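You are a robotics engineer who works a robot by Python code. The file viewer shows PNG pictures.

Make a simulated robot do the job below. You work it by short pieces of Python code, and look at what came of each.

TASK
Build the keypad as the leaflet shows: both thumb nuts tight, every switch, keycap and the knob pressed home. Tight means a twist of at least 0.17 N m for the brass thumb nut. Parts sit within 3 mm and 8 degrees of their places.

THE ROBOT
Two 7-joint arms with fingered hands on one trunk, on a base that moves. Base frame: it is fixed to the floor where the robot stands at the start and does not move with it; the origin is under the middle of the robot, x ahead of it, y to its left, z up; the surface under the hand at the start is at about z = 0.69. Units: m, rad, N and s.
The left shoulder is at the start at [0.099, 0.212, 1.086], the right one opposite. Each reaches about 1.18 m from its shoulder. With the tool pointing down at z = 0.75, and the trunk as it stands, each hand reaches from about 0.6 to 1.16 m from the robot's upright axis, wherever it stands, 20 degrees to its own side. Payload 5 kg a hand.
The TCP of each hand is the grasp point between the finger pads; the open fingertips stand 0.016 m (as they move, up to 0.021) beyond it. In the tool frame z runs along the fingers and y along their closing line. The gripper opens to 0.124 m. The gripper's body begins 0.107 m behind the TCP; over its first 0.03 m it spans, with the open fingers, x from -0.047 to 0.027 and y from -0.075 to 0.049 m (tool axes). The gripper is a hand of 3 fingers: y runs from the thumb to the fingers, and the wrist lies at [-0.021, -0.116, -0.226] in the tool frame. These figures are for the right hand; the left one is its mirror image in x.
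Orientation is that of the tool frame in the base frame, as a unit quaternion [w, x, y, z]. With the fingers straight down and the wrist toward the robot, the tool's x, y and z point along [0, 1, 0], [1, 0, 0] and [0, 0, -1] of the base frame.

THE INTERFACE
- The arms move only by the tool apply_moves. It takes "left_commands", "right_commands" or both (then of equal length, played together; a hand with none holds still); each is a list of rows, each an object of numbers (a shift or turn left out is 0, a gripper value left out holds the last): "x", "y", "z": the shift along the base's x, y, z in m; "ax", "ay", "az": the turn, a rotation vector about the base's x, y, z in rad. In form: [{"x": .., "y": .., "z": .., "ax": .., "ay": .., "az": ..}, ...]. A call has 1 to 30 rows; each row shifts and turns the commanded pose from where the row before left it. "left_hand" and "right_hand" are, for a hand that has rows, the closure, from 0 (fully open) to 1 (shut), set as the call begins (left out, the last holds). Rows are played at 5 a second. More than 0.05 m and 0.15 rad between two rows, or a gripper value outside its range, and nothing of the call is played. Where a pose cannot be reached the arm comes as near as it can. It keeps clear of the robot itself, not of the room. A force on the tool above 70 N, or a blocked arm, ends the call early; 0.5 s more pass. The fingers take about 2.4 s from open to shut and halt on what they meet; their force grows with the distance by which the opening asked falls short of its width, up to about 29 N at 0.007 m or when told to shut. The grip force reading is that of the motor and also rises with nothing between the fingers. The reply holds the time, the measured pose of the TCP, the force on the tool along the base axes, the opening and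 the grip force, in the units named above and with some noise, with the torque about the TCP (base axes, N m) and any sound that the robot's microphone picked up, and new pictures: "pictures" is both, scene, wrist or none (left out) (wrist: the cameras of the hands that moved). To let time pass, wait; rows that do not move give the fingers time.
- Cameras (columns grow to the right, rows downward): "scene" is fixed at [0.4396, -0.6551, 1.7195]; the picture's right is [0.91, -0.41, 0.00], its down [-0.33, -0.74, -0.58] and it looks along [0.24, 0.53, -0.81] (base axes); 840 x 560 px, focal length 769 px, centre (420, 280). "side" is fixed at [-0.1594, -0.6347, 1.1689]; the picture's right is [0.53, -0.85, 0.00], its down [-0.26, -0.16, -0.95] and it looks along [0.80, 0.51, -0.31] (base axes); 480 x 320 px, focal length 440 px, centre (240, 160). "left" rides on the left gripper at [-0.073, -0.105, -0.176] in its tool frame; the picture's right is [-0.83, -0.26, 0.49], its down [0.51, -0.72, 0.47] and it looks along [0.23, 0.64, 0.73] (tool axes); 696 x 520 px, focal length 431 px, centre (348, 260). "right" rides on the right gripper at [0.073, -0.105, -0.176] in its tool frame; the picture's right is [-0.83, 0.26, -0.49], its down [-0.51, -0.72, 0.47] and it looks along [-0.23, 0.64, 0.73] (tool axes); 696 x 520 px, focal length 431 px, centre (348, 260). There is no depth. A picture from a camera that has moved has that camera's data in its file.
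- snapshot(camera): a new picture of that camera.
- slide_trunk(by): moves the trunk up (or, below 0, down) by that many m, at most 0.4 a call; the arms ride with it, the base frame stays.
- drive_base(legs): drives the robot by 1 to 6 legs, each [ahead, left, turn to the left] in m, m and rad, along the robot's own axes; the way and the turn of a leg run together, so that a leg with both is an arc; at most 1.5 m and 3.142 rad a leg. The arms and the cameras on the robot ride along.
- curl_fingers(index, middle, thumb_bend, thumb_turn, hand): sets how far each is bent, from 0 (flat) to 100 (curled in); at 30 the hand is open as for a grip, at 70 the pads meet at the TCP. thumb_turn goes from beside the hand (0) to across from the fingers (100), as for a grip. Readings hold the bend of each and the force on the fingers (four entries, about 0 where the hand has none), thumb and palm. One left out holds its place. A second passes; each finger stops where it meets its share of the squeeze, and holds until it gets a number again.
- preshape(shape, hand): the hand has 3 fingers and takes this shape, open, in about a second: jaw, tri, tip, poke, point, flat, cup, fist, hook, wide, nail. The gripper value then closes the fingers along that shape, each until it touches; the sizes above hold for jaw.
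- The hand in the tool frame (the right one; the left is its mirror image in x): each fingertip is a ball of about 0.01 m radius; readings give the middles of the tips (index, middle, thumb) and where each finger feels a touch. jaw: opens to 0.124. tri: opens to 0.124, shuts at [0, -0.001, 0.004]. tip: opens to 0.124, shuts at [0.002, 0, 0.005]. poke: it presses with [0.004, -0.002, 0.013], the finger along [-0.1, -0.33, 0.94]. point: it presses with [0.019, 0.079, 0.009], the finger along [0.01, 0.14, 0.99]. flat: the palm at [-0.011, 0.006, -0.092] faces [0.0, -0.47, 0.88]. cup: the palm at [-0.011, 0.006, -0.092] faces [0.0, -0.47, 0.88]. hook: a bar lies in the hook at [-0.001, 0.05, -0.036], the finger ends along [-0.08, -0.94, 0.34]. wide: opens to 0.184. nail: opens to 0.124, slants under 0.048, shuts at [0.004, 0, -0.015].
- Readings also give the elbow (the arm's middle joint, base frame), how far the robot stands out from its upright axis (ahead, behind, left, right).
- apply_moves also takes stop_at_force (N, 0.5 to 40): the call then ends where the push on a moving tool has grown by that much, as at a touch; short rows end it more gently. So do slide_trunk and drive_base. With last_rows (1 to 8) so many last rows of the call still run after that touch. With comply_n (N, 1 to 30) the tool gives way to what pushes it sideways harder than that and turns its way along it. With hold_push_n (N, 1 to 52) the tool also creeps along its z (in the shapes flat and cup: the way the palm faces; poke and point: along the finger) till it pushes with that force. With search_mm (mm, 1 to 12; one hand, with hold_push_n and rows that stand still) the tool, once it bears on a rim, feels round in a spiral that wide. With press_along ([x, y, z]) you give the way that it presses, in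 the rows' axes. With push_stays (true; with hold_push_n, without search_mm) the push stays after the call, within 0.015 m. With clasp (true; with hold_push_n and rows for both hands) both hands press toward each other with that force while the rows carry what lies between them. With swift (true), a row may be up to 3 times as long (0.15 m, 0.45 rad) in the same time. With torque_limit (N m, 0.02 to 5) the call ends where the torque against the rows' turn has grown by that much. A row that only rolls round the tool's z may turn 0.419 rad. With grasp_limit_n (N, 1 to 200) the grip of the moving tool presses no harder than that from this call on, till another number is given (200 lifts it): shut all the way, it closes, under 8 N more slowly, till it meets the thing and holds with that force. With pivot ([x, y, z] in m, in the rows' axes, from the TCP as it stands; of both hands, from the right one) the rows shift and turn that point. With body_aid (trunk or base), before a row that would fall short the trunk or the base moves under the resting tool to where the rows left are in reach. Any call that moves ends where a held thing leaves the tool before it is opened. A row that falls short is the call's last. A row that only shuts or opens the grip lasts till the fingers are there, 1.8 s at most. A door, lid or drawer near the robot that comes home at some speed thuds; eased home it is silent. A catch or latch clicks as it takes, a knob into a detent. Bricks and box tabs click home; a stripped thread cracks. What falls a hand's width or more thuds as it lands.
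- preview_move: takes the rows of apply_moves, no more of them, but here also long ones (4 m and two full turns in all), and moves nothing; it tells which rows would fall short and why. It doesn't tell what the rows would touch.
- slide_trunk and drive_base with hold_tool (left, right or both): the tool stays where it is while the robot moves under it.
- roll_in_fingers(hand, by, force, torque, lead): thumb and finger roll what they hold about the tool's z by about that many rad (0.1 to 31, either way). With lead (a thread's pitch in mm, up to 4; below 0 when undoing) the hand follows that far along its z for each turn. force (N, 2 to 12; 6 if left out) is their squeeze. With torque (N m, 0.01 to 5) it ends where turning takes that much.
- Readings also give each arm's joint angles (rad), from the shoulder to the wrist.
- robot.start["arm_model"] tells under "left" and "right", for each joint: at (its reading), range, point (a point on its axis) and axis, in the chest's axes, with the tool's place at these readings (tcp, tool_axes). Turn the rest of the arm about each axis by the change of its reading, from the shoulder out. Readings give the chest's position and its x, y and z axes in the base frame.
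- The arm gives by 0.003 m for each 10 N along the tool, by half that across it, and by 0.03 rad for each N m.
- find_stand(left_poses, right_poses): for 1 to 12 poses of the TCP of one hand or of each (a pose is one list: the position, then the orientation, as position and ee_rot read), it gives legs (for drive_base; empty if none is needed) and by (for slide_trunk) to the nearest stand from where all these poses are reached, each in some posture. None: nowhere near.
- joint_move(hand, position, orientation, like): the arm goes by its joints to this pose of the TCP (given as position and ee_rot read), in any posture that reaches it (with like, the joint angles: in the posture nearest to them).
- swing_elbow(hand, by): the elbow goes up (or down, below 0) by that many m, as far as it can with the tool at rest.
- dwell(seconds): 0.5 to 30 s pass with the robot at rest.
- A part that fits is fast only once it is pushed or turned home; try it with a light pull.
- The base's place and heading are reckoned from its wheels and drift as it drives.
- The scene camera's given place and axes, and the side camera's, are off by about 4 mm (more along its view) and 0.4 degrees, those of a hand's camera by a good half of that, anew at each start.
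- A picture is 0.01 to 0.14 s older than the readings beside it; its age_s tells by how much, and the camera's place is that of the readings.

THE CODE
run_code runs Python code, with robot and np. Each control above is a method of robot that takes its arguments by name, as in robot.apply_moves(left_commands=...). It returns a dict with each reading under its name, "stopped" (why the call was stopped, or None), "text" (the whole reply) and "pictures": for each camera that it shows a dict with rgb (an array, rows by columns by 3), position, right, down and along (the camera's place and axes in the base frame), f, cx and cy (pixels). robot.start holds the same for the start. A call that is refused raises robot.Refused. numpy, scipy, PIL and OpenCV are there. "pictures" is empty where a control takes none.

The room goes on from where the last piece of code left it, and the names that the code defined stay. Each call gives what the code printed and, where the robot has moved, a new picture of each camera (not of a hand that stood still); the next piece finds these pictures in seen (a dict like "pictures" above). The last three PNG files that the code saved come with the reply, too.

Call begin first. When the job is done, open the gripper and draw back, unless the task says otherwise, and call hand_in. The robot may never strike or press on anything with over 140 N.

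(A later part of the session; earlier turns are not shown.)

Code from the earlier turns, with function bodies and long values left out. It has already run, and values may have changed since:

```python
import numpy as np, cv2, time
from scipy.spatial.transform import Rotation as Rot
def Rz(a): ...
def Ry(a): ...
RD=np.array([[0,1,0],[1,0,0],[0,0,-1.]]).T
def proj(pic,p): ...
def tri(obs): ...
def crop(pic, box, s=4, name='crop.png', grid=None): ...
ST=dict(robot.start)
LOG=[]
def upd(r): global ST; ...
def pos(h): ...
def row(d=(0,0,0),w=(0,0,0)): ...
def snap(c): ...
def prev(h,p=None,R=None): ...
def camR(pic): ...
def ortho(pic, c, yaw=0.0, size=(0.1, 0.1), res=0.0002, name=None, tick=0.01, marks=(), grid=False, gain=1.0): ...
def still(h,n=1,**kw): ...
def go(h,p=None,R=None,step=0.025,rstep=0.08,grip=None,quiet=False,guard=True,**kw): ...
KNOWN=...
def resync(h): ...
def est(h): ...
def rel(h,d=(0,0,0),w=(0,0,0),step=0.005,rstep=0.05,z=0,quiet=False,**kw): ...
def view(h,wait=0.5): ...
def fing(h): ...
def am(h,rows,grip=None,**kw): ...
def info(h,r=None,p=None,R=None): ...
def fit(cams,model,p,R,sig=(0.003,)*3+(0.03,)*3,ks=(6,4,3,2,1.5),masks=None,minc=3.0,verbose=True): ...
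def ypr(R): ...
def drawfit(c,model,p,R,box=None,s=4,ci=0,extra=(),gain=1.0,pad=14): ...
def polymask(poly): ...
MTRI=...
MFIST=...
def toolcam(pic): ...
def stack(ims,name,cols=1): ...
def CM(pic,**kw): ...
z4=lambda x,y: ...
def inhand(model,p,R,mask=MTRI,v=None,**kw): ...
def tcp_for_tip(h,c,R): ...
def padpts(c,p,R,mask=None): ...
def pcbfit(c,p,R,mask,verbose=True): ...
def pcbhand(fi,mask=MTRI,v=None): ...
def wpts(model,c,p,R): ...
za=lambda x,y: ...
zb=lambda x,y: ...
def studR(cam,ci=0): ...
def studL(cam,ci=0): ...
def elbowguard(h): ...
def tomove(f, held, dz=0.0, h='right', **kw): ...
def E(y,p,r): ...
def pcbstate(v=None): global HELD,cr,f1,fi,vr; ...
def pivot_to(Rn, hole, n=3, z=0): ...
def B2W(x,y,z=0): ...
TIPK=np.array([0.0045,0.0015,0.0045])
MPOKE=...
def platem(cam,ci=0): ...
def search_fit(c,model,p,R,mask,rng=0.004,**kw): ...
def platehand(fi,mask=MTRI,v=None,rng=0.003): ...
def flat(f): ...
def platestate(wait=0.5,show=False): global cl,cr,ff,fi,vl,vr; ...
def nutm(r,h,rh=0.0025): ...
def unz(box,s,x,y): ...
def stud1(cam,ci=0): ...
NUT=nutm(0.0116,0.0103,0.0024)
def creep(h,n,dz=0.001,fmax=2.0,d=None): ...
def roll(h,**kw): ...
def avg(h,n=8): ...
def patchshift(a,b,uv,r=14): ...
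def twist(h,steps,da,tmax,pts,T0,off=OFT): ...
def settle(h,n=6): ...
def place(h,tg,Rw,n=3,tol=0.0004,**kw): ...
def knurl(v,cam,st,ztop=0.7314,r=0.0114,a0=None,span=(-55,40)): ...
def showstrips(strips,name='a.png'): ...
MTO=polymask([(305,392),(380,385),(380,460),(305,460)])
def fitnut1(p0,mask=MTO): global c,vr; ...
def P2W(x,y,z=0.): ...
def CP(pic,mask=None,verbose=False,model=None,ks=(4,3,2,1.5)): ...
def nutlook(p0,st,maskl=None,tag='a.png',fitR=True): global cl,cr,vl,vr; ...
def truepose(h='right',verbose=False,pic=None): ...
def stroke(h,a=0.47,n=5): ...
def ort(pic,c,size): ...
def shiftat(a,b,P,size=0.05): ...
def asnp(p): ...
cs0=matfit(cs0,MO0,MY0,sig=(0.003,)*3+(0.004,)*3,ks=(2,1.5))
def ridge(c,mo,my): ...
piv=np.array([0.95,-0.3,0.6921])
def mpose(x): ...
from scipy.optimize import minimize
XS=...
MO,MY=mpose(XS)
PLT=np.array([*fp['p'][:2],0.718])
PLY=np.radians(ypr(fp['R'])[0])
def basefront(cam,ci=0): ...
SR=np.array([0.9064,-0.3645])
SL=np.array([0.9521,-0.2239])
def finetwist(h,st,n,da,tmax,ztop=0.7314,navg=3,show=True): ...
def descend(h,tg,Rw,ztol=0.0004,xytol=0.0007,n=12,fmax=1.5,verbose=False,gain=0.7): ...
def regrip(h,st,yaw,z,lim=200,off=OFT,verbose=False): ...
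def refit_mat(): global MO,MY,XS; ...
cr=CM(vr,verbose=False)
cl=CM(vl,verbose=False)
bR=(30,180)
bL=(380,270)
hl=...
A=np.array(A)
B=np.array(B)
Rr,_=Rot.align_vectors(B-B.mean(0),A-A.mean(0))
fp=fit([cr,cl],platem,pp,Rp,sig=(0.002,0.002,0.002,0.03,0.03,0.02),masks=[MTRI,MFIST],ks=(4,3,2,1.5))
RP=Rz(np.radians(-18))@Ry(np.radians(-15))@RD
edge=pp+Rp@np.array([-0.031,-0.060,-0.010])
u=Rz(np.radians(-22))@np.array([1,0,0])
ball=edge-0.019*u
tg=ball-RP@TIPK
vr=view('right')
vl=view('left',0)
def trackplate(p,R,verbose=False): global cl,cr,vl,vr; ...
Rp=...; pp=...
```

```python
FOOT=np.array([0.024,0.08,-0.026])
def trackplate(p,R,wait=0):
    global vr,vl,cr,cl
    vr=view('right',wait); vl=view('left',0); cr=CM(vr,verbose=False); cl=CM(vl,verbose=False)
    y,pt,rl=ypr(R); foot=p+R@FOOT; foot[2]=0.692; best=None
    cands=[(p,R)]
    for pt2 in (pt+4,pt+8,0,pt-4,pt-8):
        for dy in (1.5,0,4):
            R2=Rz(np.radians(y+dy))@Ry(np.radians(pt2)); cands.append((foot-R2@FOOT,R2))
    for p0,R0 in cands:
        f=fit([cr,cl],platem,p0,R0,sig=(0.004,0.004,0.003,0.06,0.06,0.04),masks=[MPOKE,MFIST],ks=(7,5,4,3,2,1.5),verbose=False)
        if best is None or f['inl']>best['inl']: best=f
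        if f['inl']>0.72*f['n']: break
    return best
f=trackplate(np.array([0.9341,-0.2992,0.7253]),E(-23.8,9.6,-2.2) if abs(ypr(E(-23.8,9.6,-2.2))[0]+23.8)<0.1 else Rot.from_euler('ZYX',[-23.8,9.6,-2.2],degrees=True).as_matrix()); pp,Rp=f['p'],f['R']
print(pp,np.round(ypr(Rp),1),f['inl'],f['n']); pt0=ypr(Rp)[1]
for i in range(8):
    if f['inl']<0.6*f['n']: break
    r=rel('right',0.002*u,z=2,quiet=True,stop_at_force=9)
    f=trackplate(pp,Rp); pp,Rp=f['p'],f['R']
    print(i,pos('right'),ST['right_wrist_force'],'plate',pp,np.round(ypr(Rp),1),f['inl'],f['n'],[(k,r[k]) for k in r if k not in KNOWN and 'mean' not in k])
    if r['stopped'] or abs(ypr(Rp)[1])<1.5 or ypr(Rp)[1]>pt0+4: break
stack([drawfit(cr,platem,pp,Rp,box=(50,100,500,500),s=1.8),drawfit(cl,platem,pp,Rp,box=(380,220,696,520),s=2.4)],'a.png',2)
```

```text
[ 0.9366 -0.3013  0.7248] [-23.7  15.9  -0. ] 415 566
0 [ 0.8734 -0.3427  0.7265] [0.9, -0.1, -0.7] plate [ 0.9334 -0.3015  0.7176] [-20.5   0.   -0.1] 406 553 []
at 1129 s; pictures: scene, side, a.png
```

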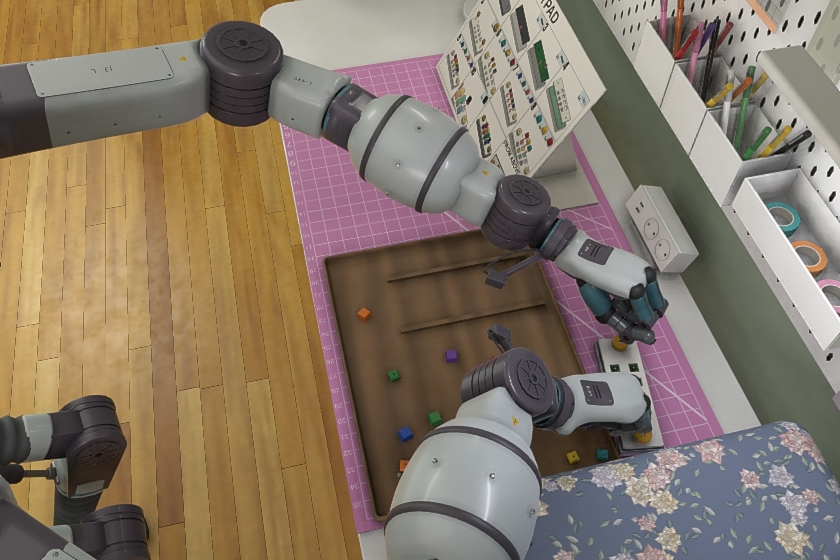

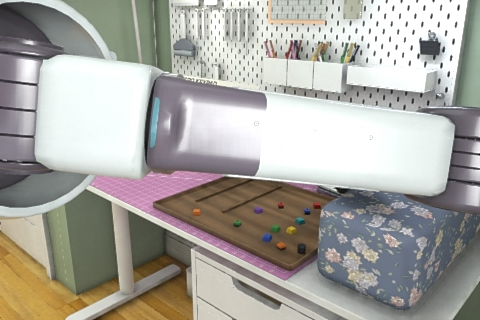

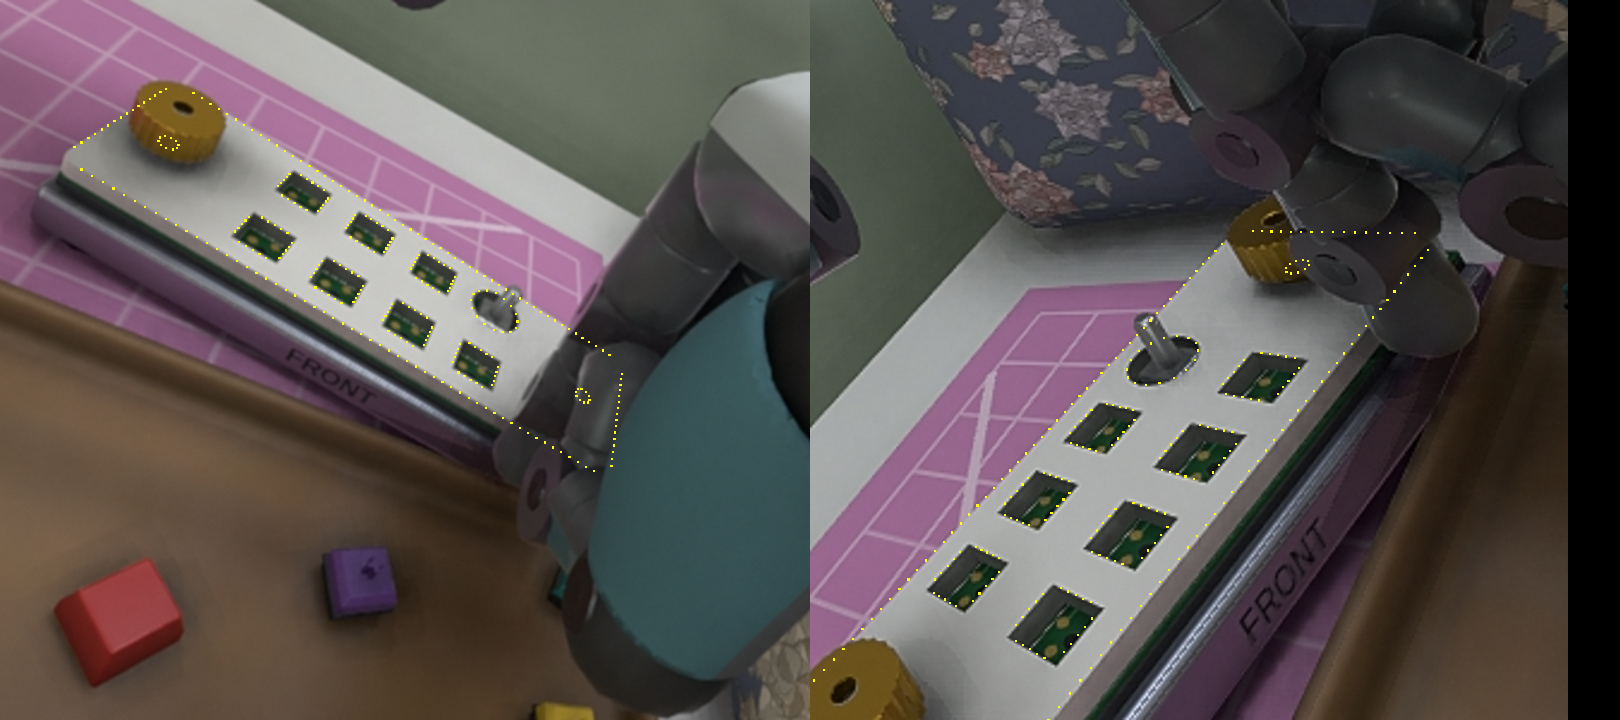

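```python
for i in range(5):
    r=rel('right',0.0025*u+[0,0,-0.0004],z=2,quiet=True,stop_at_force=8)
    f=trackplate(pp,Rp); pp,Rp=f['p'],f['R']
    print(i,pos('right'),ST['right_wrist_force'],'plate',pp,np.round(ypr(Rp),1),f['inl'],f['n'],ST.get('right_touch'))
    if r['stopped'] or abs(ypr(Rp)[1])>2 or ypr(Rp)[0]>-17.5: break
rel('right',-0.006*u+[0,0,0.002],step=0.003); rel('right',(0,0,0.05),step=0.01)
go('right',(0.895,-0.355,0.79),Rz(np.radians(-12))@RD,step=0.01,rstep=0.07)
upd(robot.preshape(shape='tip',hand='right')); still('right',6,grip=0.72)
refit_mat()
def refit_plate(p,yaw,masks=(MTRI,MFIST),wait=0.5):
    global PLT,PLY,SR,SL,vr,vl,cr,cl
    vr=view('right',wait); vl=view('left',0); cr=CM(vr,verbose=False); cl=CM(vl,verbose=False)
    f=fit([cr,cl],platem,(p[0],p[1],0.718),Rz(yaw),sig=(0.003,0.003,0.001,0.003,0.003,0.03),masks=list(masks),ks=(6,5,4,3,2,1.5))
    PLT=np.array([*f['p'][:2],0.718]); PLY=np.radians(ypr(f['R'])[0])
    SR=P2W(0,-0.074)[:2]; SL=P2W(0,0.074)[:2]; cr=CP(vr); cl=CP(vl)
    return f
refit_plate(pp,np.radians(ypr(Rp)[0]))
fn=fit([cr,cl],NUT,(*SR,0.7314),np.eye(3),sig=(0.002,0.002,0.002,0.01,0.01,1e-5),masks=[MTRI,None],ks=(4,3,2,1.5)); print(SR)
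stack([drawfit(cr,platem,PLT,Rz(PLY),s=2.6,pad=30),drawfit(cl,platem,PLT,Rz(PLY),s=2.6,pad=30)],'a.png',2)
```

```text
0 [ 0.8735 -0.3439  0.7261] [0.0, -0.3, -0.3] plate [ 0.9333 -0.3015  0.7176] [-20.4  -0.3   0. ] 442 553 [[0.0049, 0.0073, 0.0102], None, None]
1 [ 0.8762 -0.3444  0.7248] [-1.3, -0.1, 0.0] plate [ 0.9335 -0.3015  0.7177] [-20.3  -0.   -0. ] 433 553 [[0.0049, 0.0073, 0.0102], None, None]
R t=1132.0 p=[ 0.8768 -0.3444  0.7259] est=[ 0.8768 -0.3443  0.7255] F=[-0.4, 0.6, 0.2] T=[0.01, 0.0, -0.02] gap=0.0001 gf=0.1 elz=1.01 STOPPED: stopped in row 3 (right hand): the force on the tool changed by as much as was asked |left_mean force: [0.24, 0.09, -0.02] |right_mean force: [-5.26, 0.76, 1.92] |stopped in row 3 (right hand): the force on the tool changed by as much as was asked; the commanded pose now lies on the row's line, as far along as the tool got
2 [ 0.8768 -0.3444  0.7259] [-0.4, 0.6, 0.2] plate [ 0.9337 -0.3016  0.7177] [-20.2  -0.2  -0. ] 437 554 [[0.0049, 0.0073, 0.0102], None, None]
R t=1132.8 p=[ 0.8721 -0.3426  0.729 ] est=[ 0.8715 -0.3422  0.7279] F=[0.0, 0.0, 1.1] T=[-0.01, 0.02, 0.03] gap=0.0001 gf=0.1 elz=1.01
R t=1134.3 p=[ 0.8716 -0.3429  0.7789] est=[ 0.8715 -0.3424  0.7783] F=[0.2, -0.5, 0.3] T=[0.01, 0.0, -0.01] gap=0.0001 gf=0.1 elz=1.03
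R t=1135.7 p=[ 0.8963 -0.3562  0.7904] est=[ 0.8956 -0.3555  0.7902] F=[-1.2, -0.5, 0.0] T=[-0.01, -0.04, -0.04] gap=0.0001 gf=0.0 elz=1.05 eR=[0.0, 0.0, 0.004]
mat [-3.51 -4.98 -3.94] 1747.88134765625
  fit p [ 0.9355 -0.3024  0.7169] ypr [-19.96  -0.43   0.  ] dx [ 1.8 -0.8 -1.1 -2.5 -7.1  3.6] inl 483/595 med 0.24 sd [0.07 0.07 0.08 1.52 1.52 1.41]
  fit p [ 0.9096 -0.372   0.732 ] ypr [0.   0.09 0.15] dx [-0.7 -0.   0.6  2.6  1.6  0. ] inl 78/108 med 0.36 sd [0.16 0.23 0.21 8.25 8.26 0.01]
[ 0.9102 -0.372 ]
at 1140 s; pictures: scene, right, side, a.png
```

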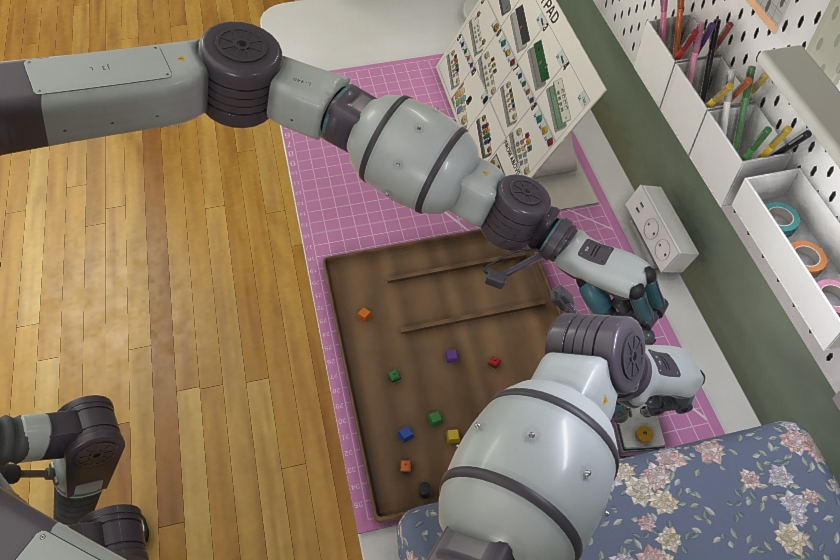

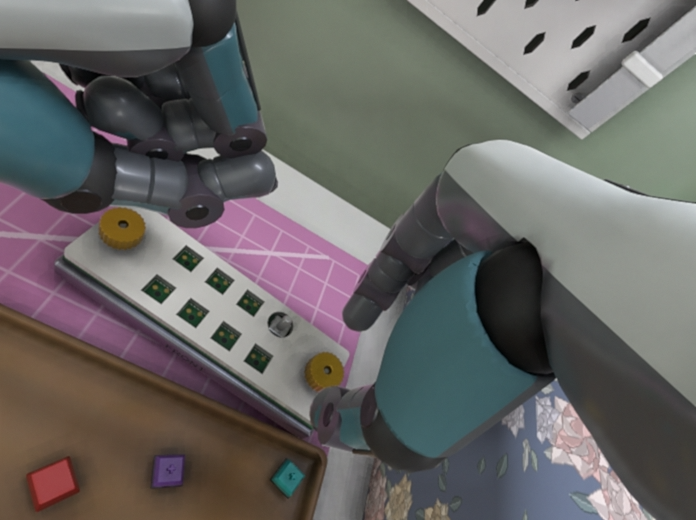

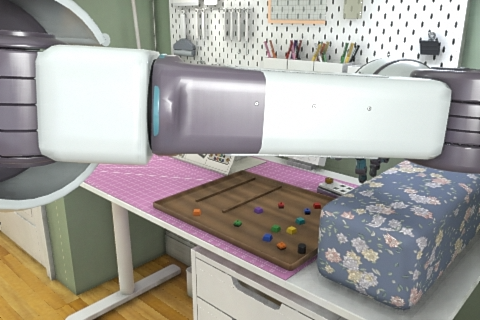

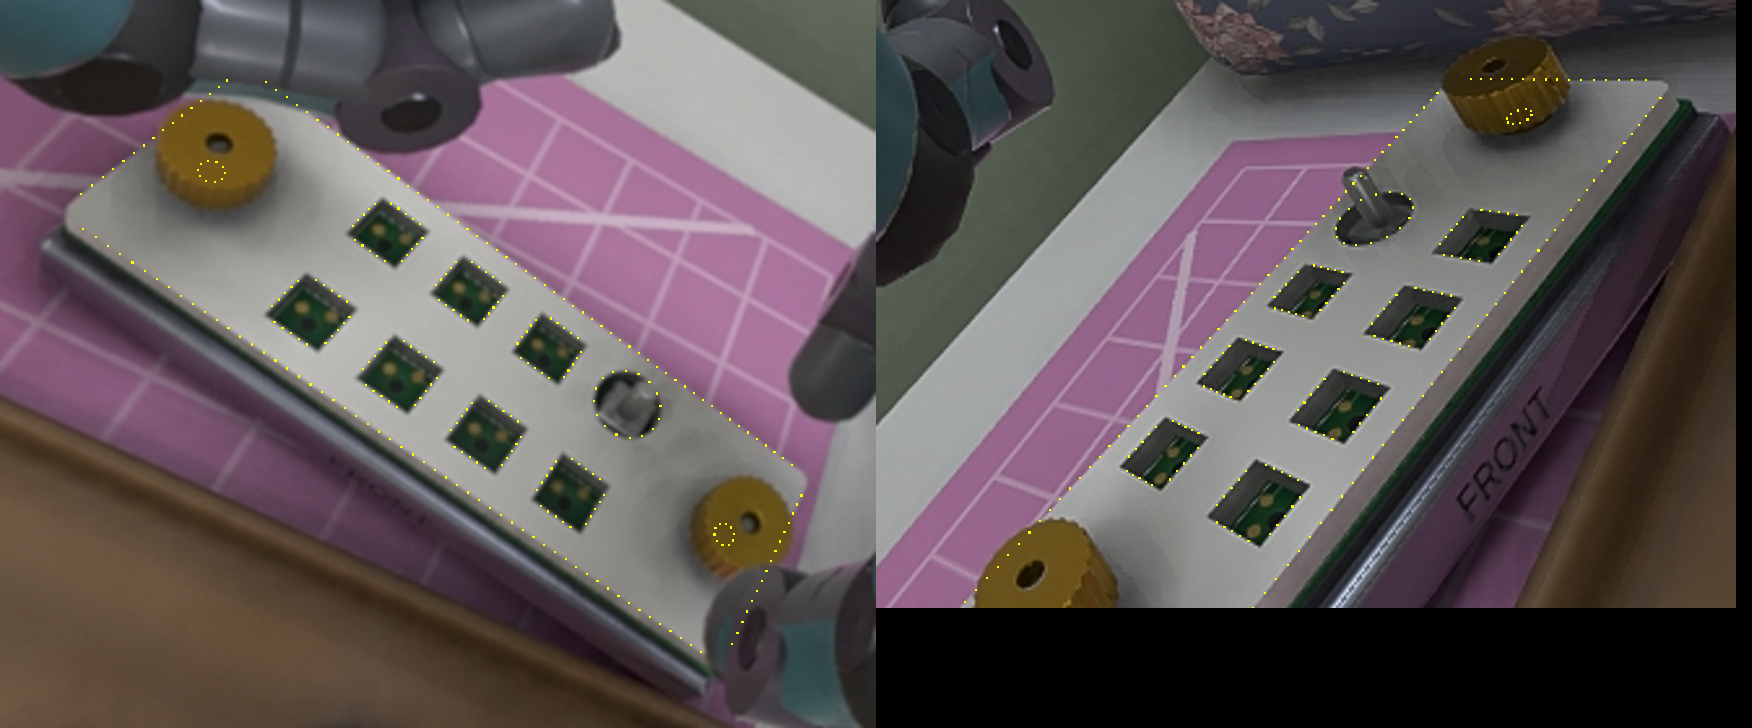

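```python
print([L['right_fingertips'] for L in LOG if L.get('right_shape')=='poke'][-1])
SR=np.array([0.9097,-0.372])
go('right',(0.87,-0.355,0.79),Rz(np.radians(-5))@RD,step=0.012,quiet=True)
upd(robot.preshape(shape='poke',hand='left')); fing('left')
RLH=Rz(np.radians(-58))@Ry(np.radians(-27))@RD
tips=np.array(ST['left_fingertips']); print('tips rel z',(tips@RLH.T))
TIPL=np.array([-0.0045,0.0015,0.0045])
ball=P2W(0,0.024,0.012)
tg=ball-RLH@TIPL
prev('left',tg+[0,0,0.025],RLH)
go('left',tg+[0,0,0.05],RLH,step=0.012)
go('left',tg+[0,0,0.012],RLH,step=0.008,stop_at_force=3)
vr=view('right'); vl=view('left',0)
```

```text
[[0.0051, 0.0012, 0.0041], [-0.013, -0.0037, -0.0556], [0.0081, -0.0037, -0.05]]
  tips [[-0.004, 0.0037, 0.0053], [0.013, -0.0046, -0.0527], [-0.0172, 0.0006, -0.0438]] forces [0.0, 0.0, 0.0, 0.0, 0.0, 0.0] gap 0.0 gf 0.1
tips rel z [[-0.0004 -0.007  -0.003 ]
 [-0.0038  0.0307  0.0449]
 [-0.0248  0.0073  0.0393]]
every row is in reach
left fingertips at the last pose, as now bent (base frame): [[0.945, -0.282, 0.755], [0.942, -0.244, 0.804], [0.92, -0.267, 0.797]]
L t=1144.2 p=[ 0.9462 -0.2749  0.7833] est=[ 0.9459 -0.2747  0.7833] F=[0.1, 0.9, -1.0] T=[-0.05, -0.01, 0.02] gap=0.0000 gf=0.2 elz=1.11 eR=[0.002, -0.004, 0.005]
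L t=1146.2 p=[ 0.945  -0.2751  0.7441] est=[ 0.9454 -0.2748  0.7449] F=[0.0, -0.1, -0.1] T=[-0.02, -0.02, 0.03] gap=0.0000 gf=0.0 elz=1.07 eR=[0.002, -0.002, 0.002]
at 1147 s; pictures: scene, right, left, side
```

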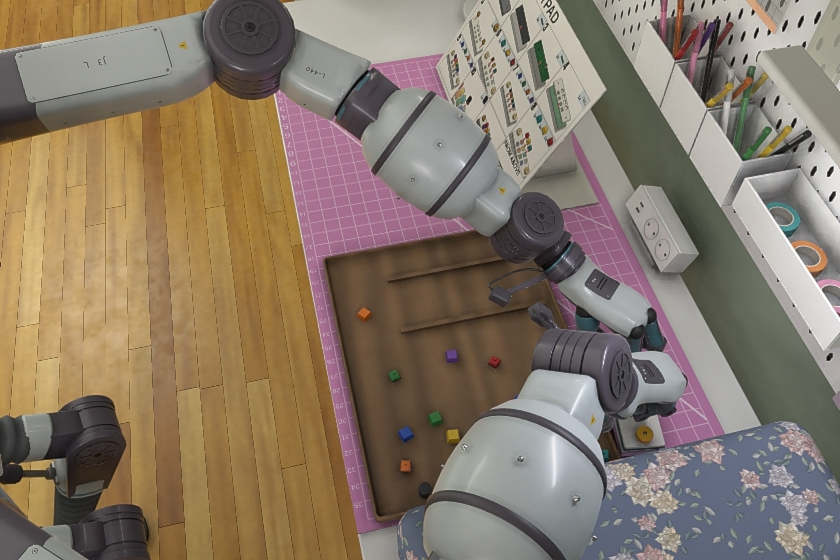

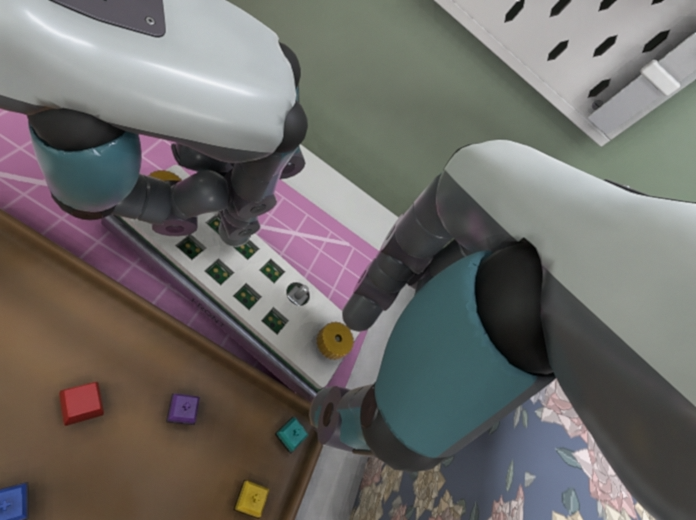

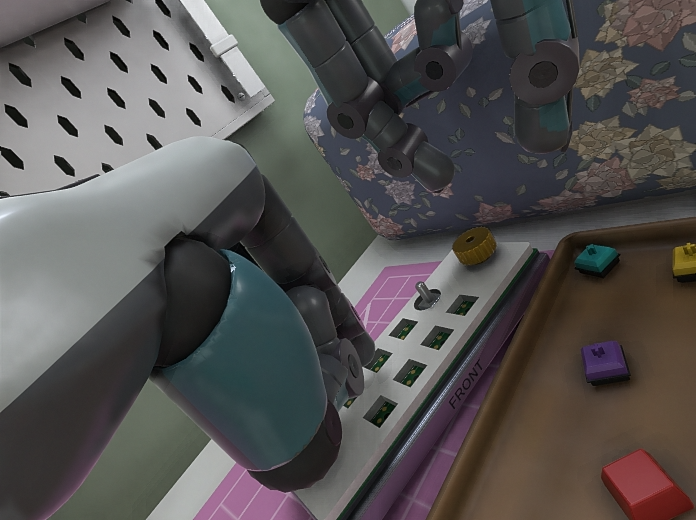

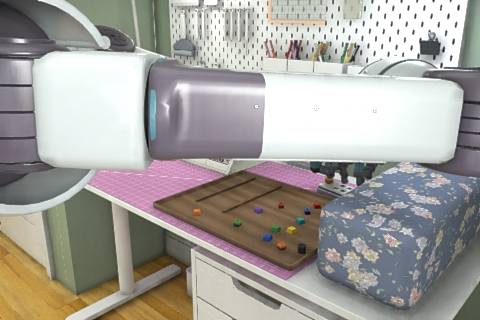

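```python
r=rel('left',(-0.0005,0.0015,-0.02),step=0.002,stop_at_force=3)
r=still('left',8,hold_push_n=16,press_along=[0,0,-1],push_stays=True); info('left',r); print(ST['left_touch'])
def plateR(cam,ci=0):
    M=np.vstack(platem(cam,ci)); return [M[M[:,1]<0.002]]
MLP=polymask([(0,190),(100,170),(190,130),(255,138),(275,200),(380,330),(380,365),(340,410),(345,450),(300,500),(230,490),(160,375),(65,520),(0,520)])
def truepose(h='right',verbose=False,pic=None,model=None):
    v=view(h) if pic is None else pic
    cw=CP(v,verbose=verbose,model=model or PMODEL); ct=toolcam(v)
    R=camR(cw)@camR(ct).T; p=cw['position']-R@ct['position']
    return p,R,v,cw
PMODEL=plateR
Rw=Rz(np.radians(0))@RD; OFP=np.array([0.001,-0.0008,0]); tg=np.array([*SR,0.7340])-Rw@OFP
go('right',tg+[0,0,0.03],Rw,step=0.01,stop_at_force=3,quiet=True)
p,R,v,cw=truepose('right',True); b=p-est('right'); print(b)
go('right',tg-b+[0,0,0.005],Rw,step=0.005,stop_at_force=3)
ok,e=descend('right',tg,Rw,verbose=True,xytol=0.0005)
vr=view('right',0); vl=view('left',0); cr=CP(vr,model=plateR); cref=cl=CP(vl,MLP,True,plateR)
fn=fit([cr,cl],NUT,(*SR,0.7318),np.eye(3),sig=(0.002,0.002,0.002,0.01,0.01,1e-5),masks=[MTO,None],ks=(4,3,2,1.5))
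p,R,v,cw=truepose('right',pic=vr); print('nut in tool',R.T@(fn['p']-p)); fing('right'); print(ST['left_wrist_force'])
u_=proj(cl,fn['p']).astype(int)
stack([drawfit(cr,NUT,fn['p'],fn['R'],box=(270,280,410,420),s=5),drawfit(cl,NUT,fn['p'],fn['R'],box=(u_[0]-70,u_[1]-60,u_[0]+70,u_[1]+80),s=5)],'a.png',2)
```

```text
L t=1149.6 p=[ 0.9438 -0.2725  0.7298] est=[ 0.9451 -0.2737  0.7297] F=[0.0, -1.0, 0.7] T=[-0.03, 0.04, -0.03] gap=0.0000 gf=0.0 elz=1.06 STOPPED: stopped in row 11 (left hand): the force on the tool changed by as much as was asked |stopped in row 11 (left hand): the force on the tool changed by as much as was asked; the commanded pose now lies on the row's line, as far along as the tool got
L t=1151.4 p=[ 0.945  -0.2723  0.7291] est=[ 0.945  -0.2723  0.7291] F=[-5.0, 6.8, 20.0] T=[-0.13, 0.0, -0.03] gap=0.0000 gf=0.2 elz=1.06 |left_mean force: [-2.63, 5.12, 13.1] |left_still pressing with: 16 |right_mean force: [0.08, -0.16, 0.02]
[[-0.0039, 0.0008, 0.0134], None, None]
  fit p [ 0.9354 -0.3024  0.7179] ypr [-19.85   0.01   0.  ] dx [-0.   0.  -0.1  0.   0.1  1.8] inl 37/154 med 0.72 sd [0.28 0.19 0.48 1.97 1.97 3.95]
[ 0.0013 -0.0002  0.0002]
R t=1156.9 p=[ 0.911  -0.3748  0.7389] est=[ 0.9098 -0.3735  0.7388] F=[0.3, -0.1, -0.2] T=[0.02, 0.02, 0.02] gap=0.0354 gf=0.0 elz=1.04 eR=[-0.001, -0.001, 0.0] |left_still pressing with: 16
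   e [ 3.3  0.1 -4. ] [ 0.003 -0.001  0.005] [0.01 0.1  0.06] 34
   e [-1.6  0.4 -1.3] [ 0.002 -0.    -0.003] [-0.55 -0.14  0.02] 41
   e [-0.3 -0.1 -1. ] [ 0.003  0.002 -0.006] [ 0.66 -0.44  0.58] 37
   e [-0.7 -0.2 -1.3] [ 0.003  0.002 -0.005] [-0.33 -0.03  0.08] 45
   e [ 0.9  3.8 -0. ] [0.005 0.001 0.001] [-0.02 -1.26  2.08] 46
   e [-1.1 -1.7 -0.5] [ 0.003  0.004 -0.002] [-0.16 -1.25  2.59] 40
   e [-0.2 -0.4  0.2] [ 0.002  0.002 -0.006] [-0.19 -1.39  3.14] 44
  descend 6 err [-0.2 -0.4  0.2] [ 0.002  0.002 -0.006] F [-0.19 -1.39  3.14] ok
  fit p [ 0.9353 -0.302   0.7176] ypr [-19.77   0.03  -0.01] dx [-0.2  0.4 -0.4 -0.1  0.6  3.2] inl 65/158 med 0.37 sd [0.44 0.55 0.4  1.84 1.85 4.76]
  fit p [ 0.9098 -0.3733  0.7303] ypr [-0.    0.   -0.01] dx [ 0.1 -1.3 -1.5 -0.1  0.  -0. ] inl 43/108 med 0.63 sd [0.22 0.26 0.24 8.62 8.88 0.01]
nut in tool [ 0.0001 -0.0006  0.0034]
  tips [[0.0021, 0.0291, 0.005], [-0.0121, -0.004, -0.0566], [-0.0002, -0.0283, 0.0042]] forces [0.1, 0.0, 0.1, 0.0, 0.0, 0.0] gap 0.0354 gf 0.0
[-1.4, 2.1, 15.5]
at 1164 s; pictures: scene, right, left, side, a.png
```

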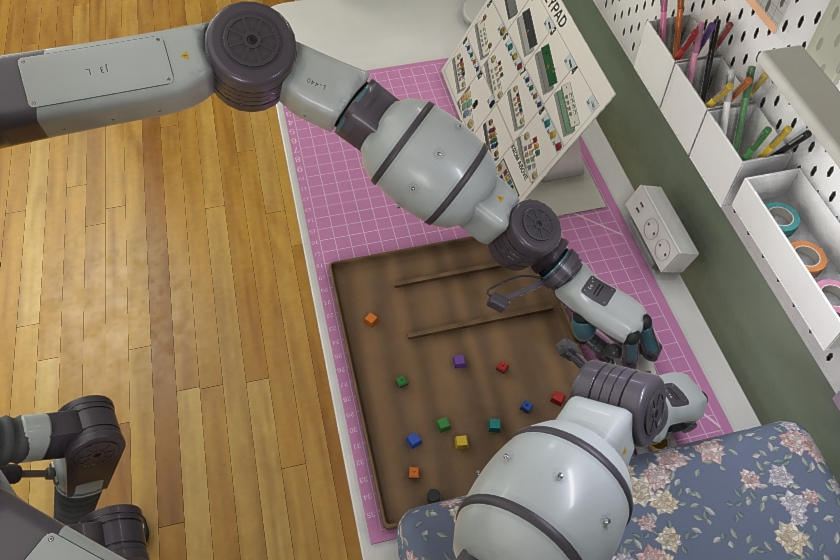

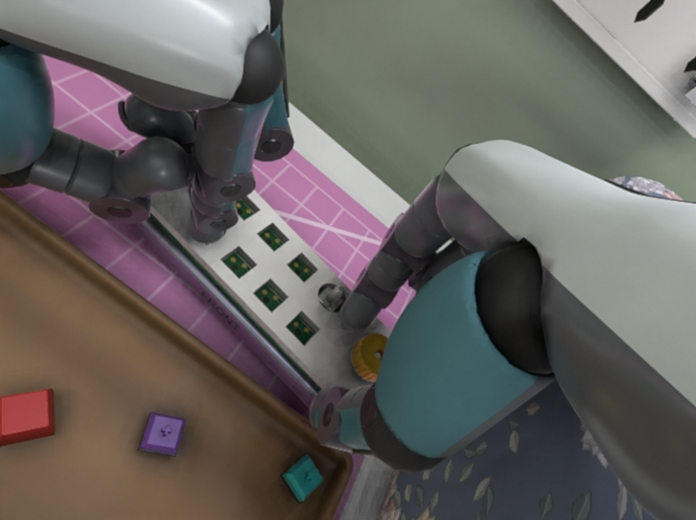

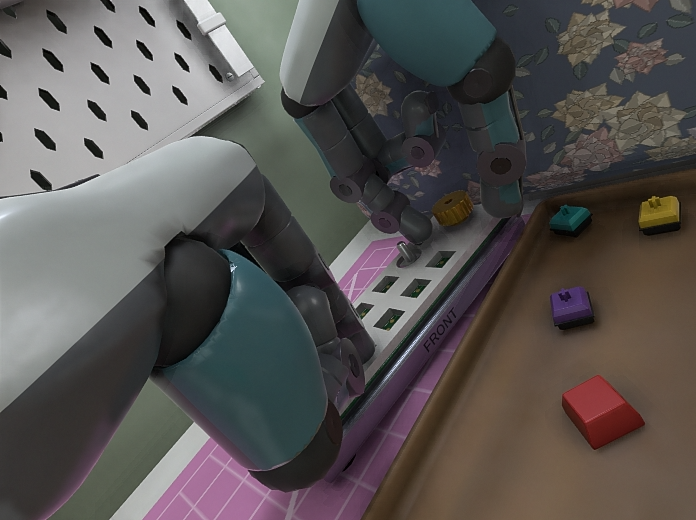

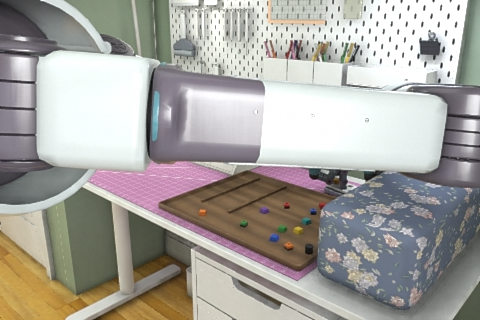

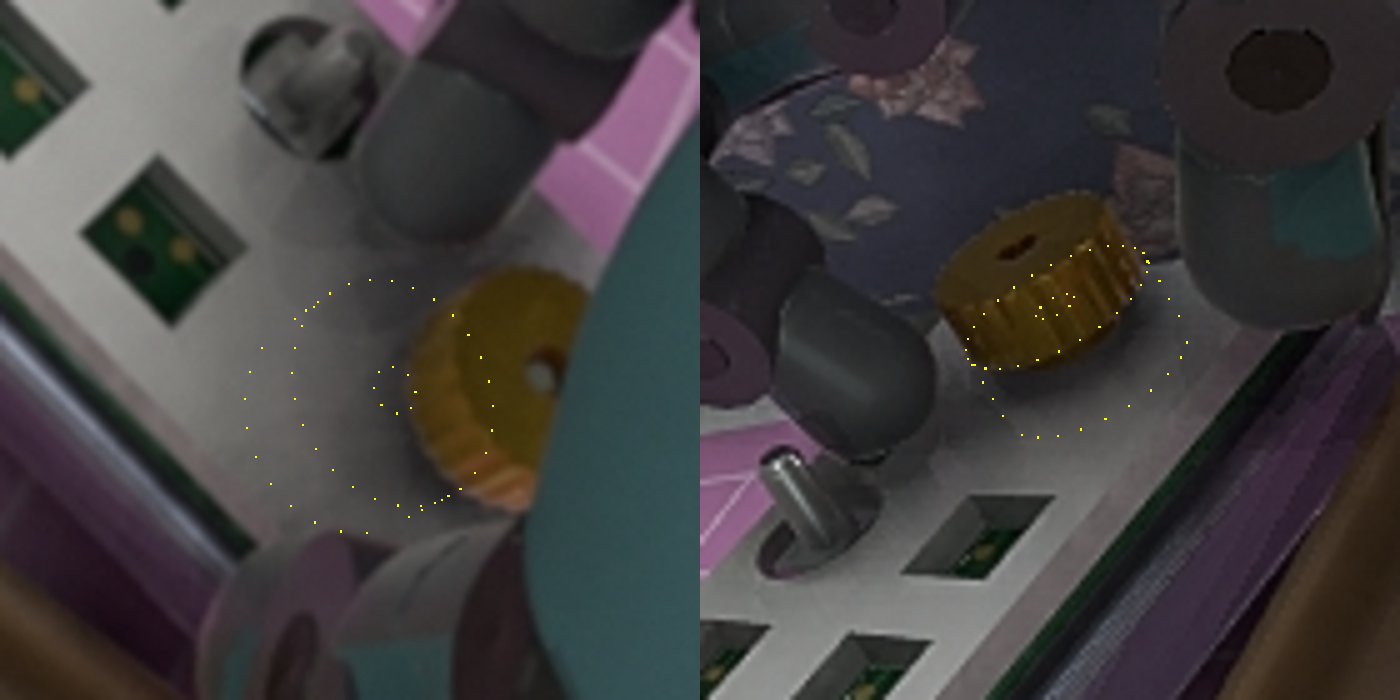

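```python
r=upd(robot.apply_moves(left_commands=[row((0,0,0.005))]*5,right_commands=[row((0,0,0.005))]*5)); resync('left'); resync('right'); info('left',r); info('right',r)
for L in LOG:
    if L['time_s']>1146: print(L['time_s'],L['left_position'],L['left_wrist_force'],L['left_fingertips'][0],L.get('left_touch'),L['right_wrist_force'])
```

```text
L t=1165.9 p=[ 0.9441 -0.2745  0.7405] est=[ 0.9441 -0.2745  0.7405] F=[0.4, -0.3, 0.1] T=[-0.02, -0.02, 0.03] gap=0.0000 gf=0.0 elz=1.07
R t=1165.9 p=[ 0.9096 -0.3705  0.7586] est=[ 0.9096 -0.3705  0.7586] F=[0.2, 0.8, 0.3] T=[0.05, 0.01, 0.0] gap=0.0353 gf=0.0 elz=1.04
1146.2 [0.945, -0.2751, 0.7441] [0.0, -0.1, -0.1] [-0.0038, 0.0023, 0.0047] None [-0.2, -0.1, -0.5]
1146.7 [0.945, -0.2749, 0.7444] [-1.0, 0.5, 0.1] [-0.0038, 0.0006, 0.004] None [-0.5, -0.2, 0.3]
1149.6 [0.9438, -0.2725, 0.7298] [0.0, -1.0, 0.7] [-0.0035, 0.0031, 0.0049] None [-0.1, 0.3, 0.3]
1151.4 [0.945, -0.2723, 0.7291] [-5.0, 6.8, 20.0] [-0.0037, 0.0014, 0.0045] None [-0.1, 0.0, 0.2]
1154.7 [0.9454, -0.2736, 0.7264] [0.5, 2.6, 17.4] [-0.0037, 0.0014, 0.0045] None [-0.5, 0.5, -0.3]
1155.2 [0.9451, -0.2734, 0.7263] [0.4, 1.3, 16.8] [-0.0037, 0.0014, 0.0045] None [-0.5, 0.7, -0.5]
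1156.9 [0.9449, -0.2734, 0.7262] [1.0, 1.0, 15.7] [-0.0035, 0.0018, 0.0039] None [0.3, -0.1, -0.2]
1157.4 [0.945, -0.2735, 0.7264] [1.1, 0.9, 18.3] [-0.0043, 0.0011, 0.0035] None [0.1, -0.5, 0.5]
1157.9 [0.9453, -0.2738, 0.7263] [-0.8, 3.4, 17.8] [-0.0043, 0.0011, 0.0035] None [-0.5, 0.4, -0.4]
1158.4 [0.9448, -0.2737, 0.7246] [-1.7, 1.6, 15.2] [-0.0043, 0.0011, 0.0035] None [0.4, -0.3, 0.2]
1158.9 [0.9449, -0.2738, 0.7251] [-0.2, 1.5, 16.6] [-0.0043, 0.0011, 0.0035] None [0.3, 0.6, 1.2]
1159.4 [0.9448, -0.2737, 0.7248] [-3.5, 3.5, 17.5] [-0.0043, 0.0011, 0.0035] None [0.3, -1.2, 1.4]
1159.9 [0.9454, -0.2729, 0.7269] [-0.1, 2.1, 18.3] [-0.0043, 0.0011, 0.0035] None [0.1, -0.2, 1.2]
1160.4 [0.9449, -0.2725, 0.7268] [-0.2, 2.2, 17.1] [-0.0037, 0.0021, 0.0041] None [0.1, 0.3, 0.2]
1161.1 [0.9454, -0.2731, 0.7267] [0.7, 2.5, 18.7] [-0.0043, 0.0017, 0.0039] None [0.8, -1.0, 3.5]
1161.6 [0.9454, -0.2731, 0.7268] [-0.6, 3.1, 20.0] [-0.0043, 0.0017, 0.0039] None [-0.3, -1.1, 2.0]
1162.2 [0.9453, -0.273, 0.7266] [-0.2, 1.8, 17.8] [-0.0042, 0.0016, 0.0039] None [-0.5, -2.0, 2.9]
1162.7 [0.9452, -0.2731, 0.7266] [-0.2, 1.1, 15.3] [-0.004, 0.0006, 0.0044] None [-0.9, -1.5, 1.3]
1163.2 [0.9451, -0.2732, 0.7265] [0.7, 1.8, 14.9] [-0.004, 0.0006, 0.0044] None [0.9, -1.5, 2.6]
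1163.7 [0.945, -0.2732, 0.7266] [-1.4, 2.1, 15.5] [-0.004, 0.0006, 0.0044] None [-0.8, -1.8, 4.0]
1165.9 [0.9441, -0.2745, 0.7405] [0.4, -0.3, 0.1] [-0.0047, 0.0014, 0.0036] None [0.2, 0.8, 0.3]
at 1166 s; pictures: scene, right, left, side
```

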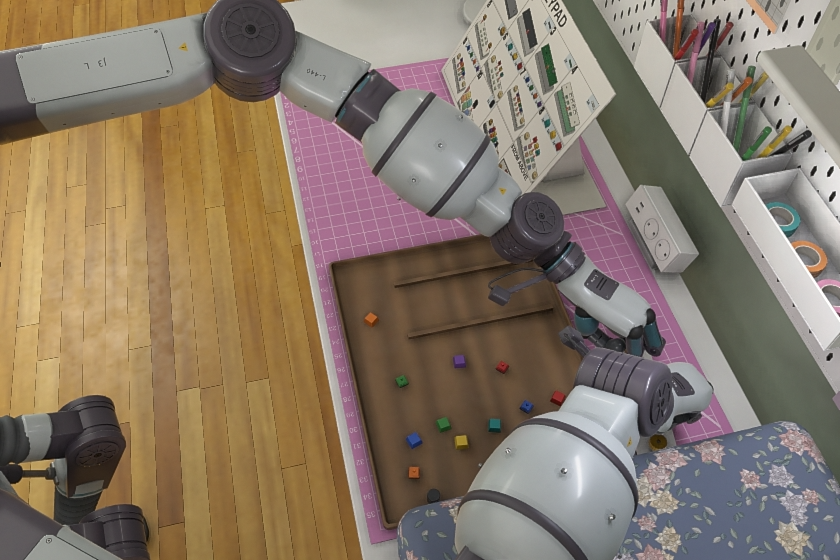

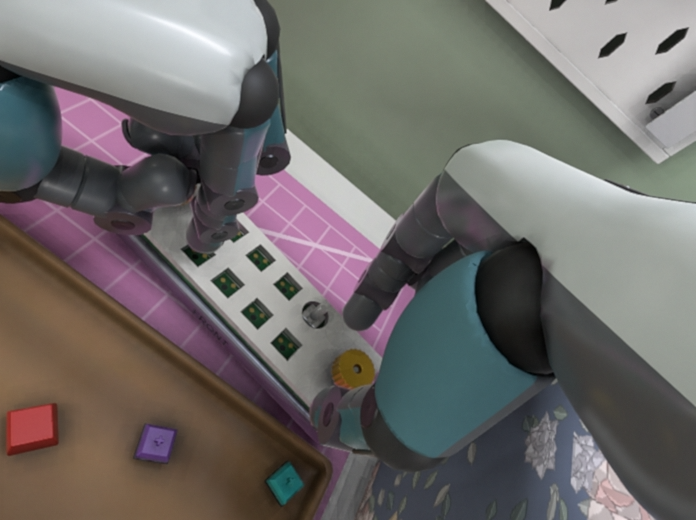

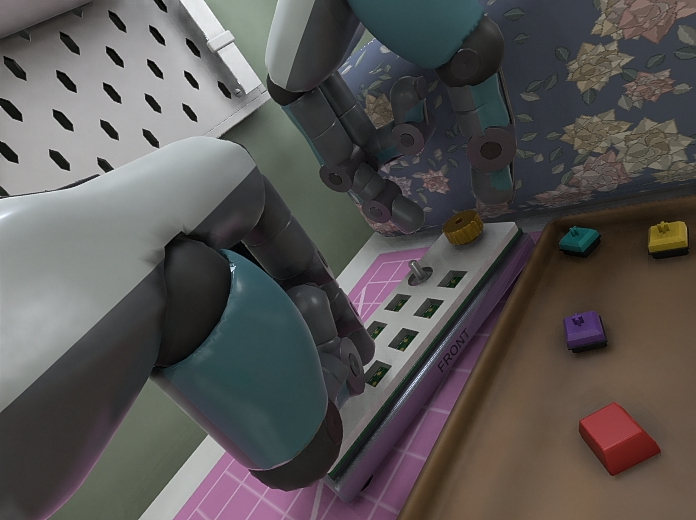

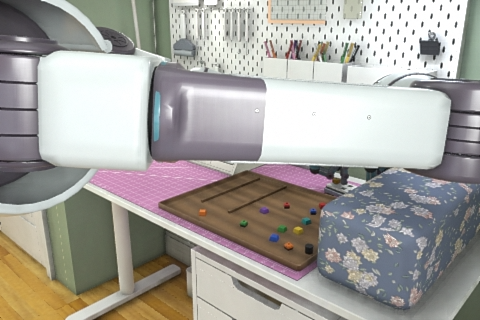

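```python
rel('left',(0,0,0.05),step=0.012,quiet=True)
go('right',(0.87,-0.34,0.80),Rz(np.radians(-10))@RD,step=0.012,quiet=True)
RLV=Rz(np.radians(-20))@Ry(np.radians(-16))@RD
go('left',(0.85,-0.10,0.82),None,step=0.02,quiet=True)
go('left',(0.78,0.115,0.78),RLV,step=0.02)
XS=XS+[0.008,-0.013,0]
def refit_mat(rng=0.005,ra=0.012):
    global MO,MY,XS
    cs=dict(cs0); cs['rgb']=snap('scene')['rgb']; cs.pop('_r',None)
    best=max(((ridge(cs,*mpose(XS+[dx,dy,da])),*(XS+[dx,dy,da])) for dx in np.arange(-rng,rng+1e-4,0.001) for dy in np.arange(-rng,rng+1e-4,0.001) for da in np.arange(-ra,ra+1e-4,0.003)))
    x0=np.array(best[1:])*1e3
    s=minimize(lambda x:-ridge(cs,*mpose(x*1e-3)),x0,method='Nelder-Mead',options=dict(initial_simplex=x0+np.vstack([np.zeros(3),np.eye(3)*0.7])))
    print('mat',np.round(s.x,2),-s.fun); XS=s.x*1e-3; MO,MY=mpose(XS)
refit_mat(0.009,0.021)
for P in [(0.95,-0.3),(0.6,-0.3),(0.75,-0.1),(0.95,0.2)]:
    P=np.array([*P,0.6921]); print(P,np.round((piv+Rz(XS[2])@(P-piv)+[XS[0],XS[1],0]-P)*1000,1))
```

```text
L t=1174.2 p=[0.782  0.1159 0.78  ] est=[0.7818 0.1158 0.78  ] F=[-0.1, -0.5, -0.2] T=[-0.01, 0.0, 0.02] gap=0.0000 gf=0.0 elz=1.16 eR=[-0.002, 0.002, 0.004]
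mat [  6.83 -22.61   0.53] 5273.3046875
[ 0.95   -0.3     0.6921] [  6.8 -22.6   0. ]
[ 0.6    -0.3     0.6921] [  6.8 -22.8   0. ]
[ 0.75   -0.1     0.6921] [  6.7 -22.7   0. ]
[0.95   0.2    0.6921] [  6.6 -22.6   0. ]
at 1174 s; pictures: scene, right, left, side
```

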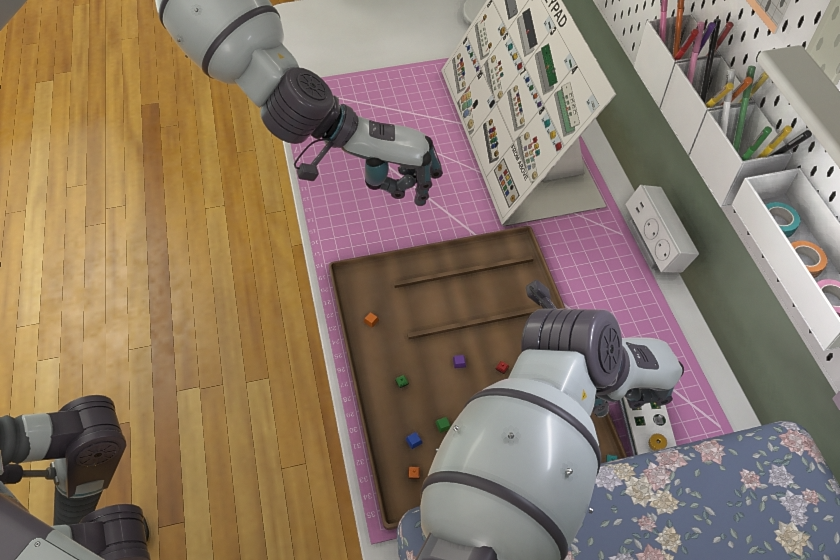

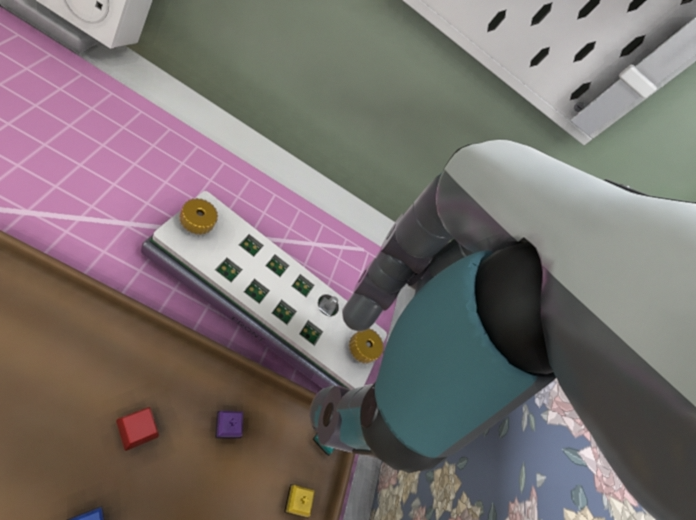

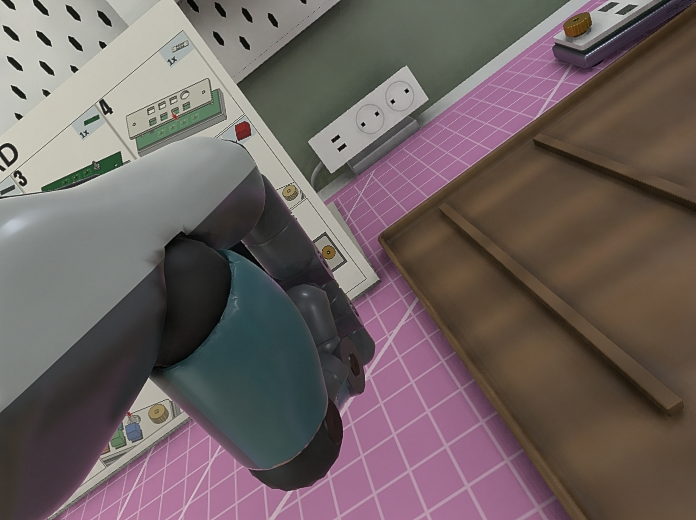

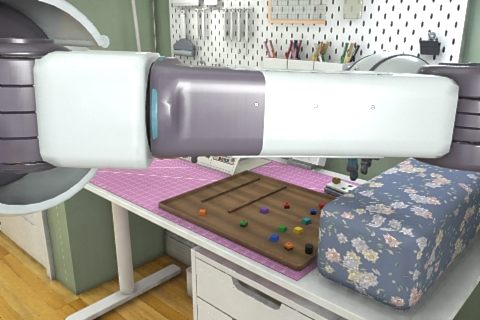

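```python
go('left',(0.78,0.11,0.715),RLV,step=0.01,quiet=True)
r=rel('left',(0,0,-0.02),step=0.002,stop_at_force=3)
r=still('left',4,hold_push_n=8,press_along=[0,0,-1]); info('left',r); refit_mat(0.003,0.006)
for i in range(3):
    d=-XS[:2]; d=d/np.linalg.norm(d)*0.004
    r=am('left',[row((d[0]/3,d[1]/3,0))]*3,hold_push_n=8,press_along=[0,0,-1]); info('left',r)
    refit_mat(0.006,0.012)
```

```text
L t=1177.8 p=[0.7791 0.1078 0.7053] est=[0.7794 0.1086 0.7053] F=[-0.2, -0.4, 0.6] T=[0.0, 0.0, 0.01] gap=0.0000 gf=0.1 elz=1.11 STOPPED: stopped in row 7 (left hand): the force on the tool changed by as much as was asked |left_touch: [[-0.0076, 0.0053, 0.0149], None, None] |stopped in row 7 (left hand): the force on the tool changed by as much as was asked; the commanded pose now lies on the row's line, as far along as the tool got
L t=1178.9 p=[0.7787 0.1081 0.7072] est=[0.7787 0.1081 0.7072] F=[-1.0, 1.9, 9.2] T=[-0.06, -0.03, -0.01] gap=0.0000 gf=0.1 elz=1.10 |left_mean force: [-1.04, 0.59, 6.12] |left_touch: [[-0.0075, 0.004, 0.0146], None, None] |right_mean force: [0.41, -0.01, 0.27]
mat [  6.84 -22.61   0.55] 4620.2373046875
L t=1179.8 p=[0.7786 0.1111 0.7054] est=[0.7786 0.1111 0.7054] F=[-0.9, -3.6, 7.2] T=[-0.11, -0.04, -0.02] gap=0.0000 gf=0.2 elz=1.10 |left_touch: [[-0.0072, 0.0059, 0.0154], None, None]
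mat [  6.79 -22.59   0.31] 4640.7646484375
L t=1180.9 p=[0.7778 0.116  0.7048] est=[0.7778 0.116  0.7048] F=[-0.4, -1.5, 9.2] T=[-0.09, -0.09, -0.01] gap=0.0000 gf=0.0 elz=1.10 |left_touch: [[-0.0081, 0.0063, 0.0151], None, None]
mat [  6.82 -22.64   0.42] 4687.3671875
L t=1182.0 p=[0.7784 0.1182 0.7061] est=[0.7784 0.1182 0.7061] F=[1.5, -2.7, 8.7] T=[-0.11, -0.09, -0.01] gap=0.0000 gf=0.0 elz=1.10 |left_touch: [[-0.0082, 0.0071, 0.0151], None, None]
mat [  6.78 -22.58   0.3 ] 4714.509765625
at 1182 s; pictures: scene, left, side
```

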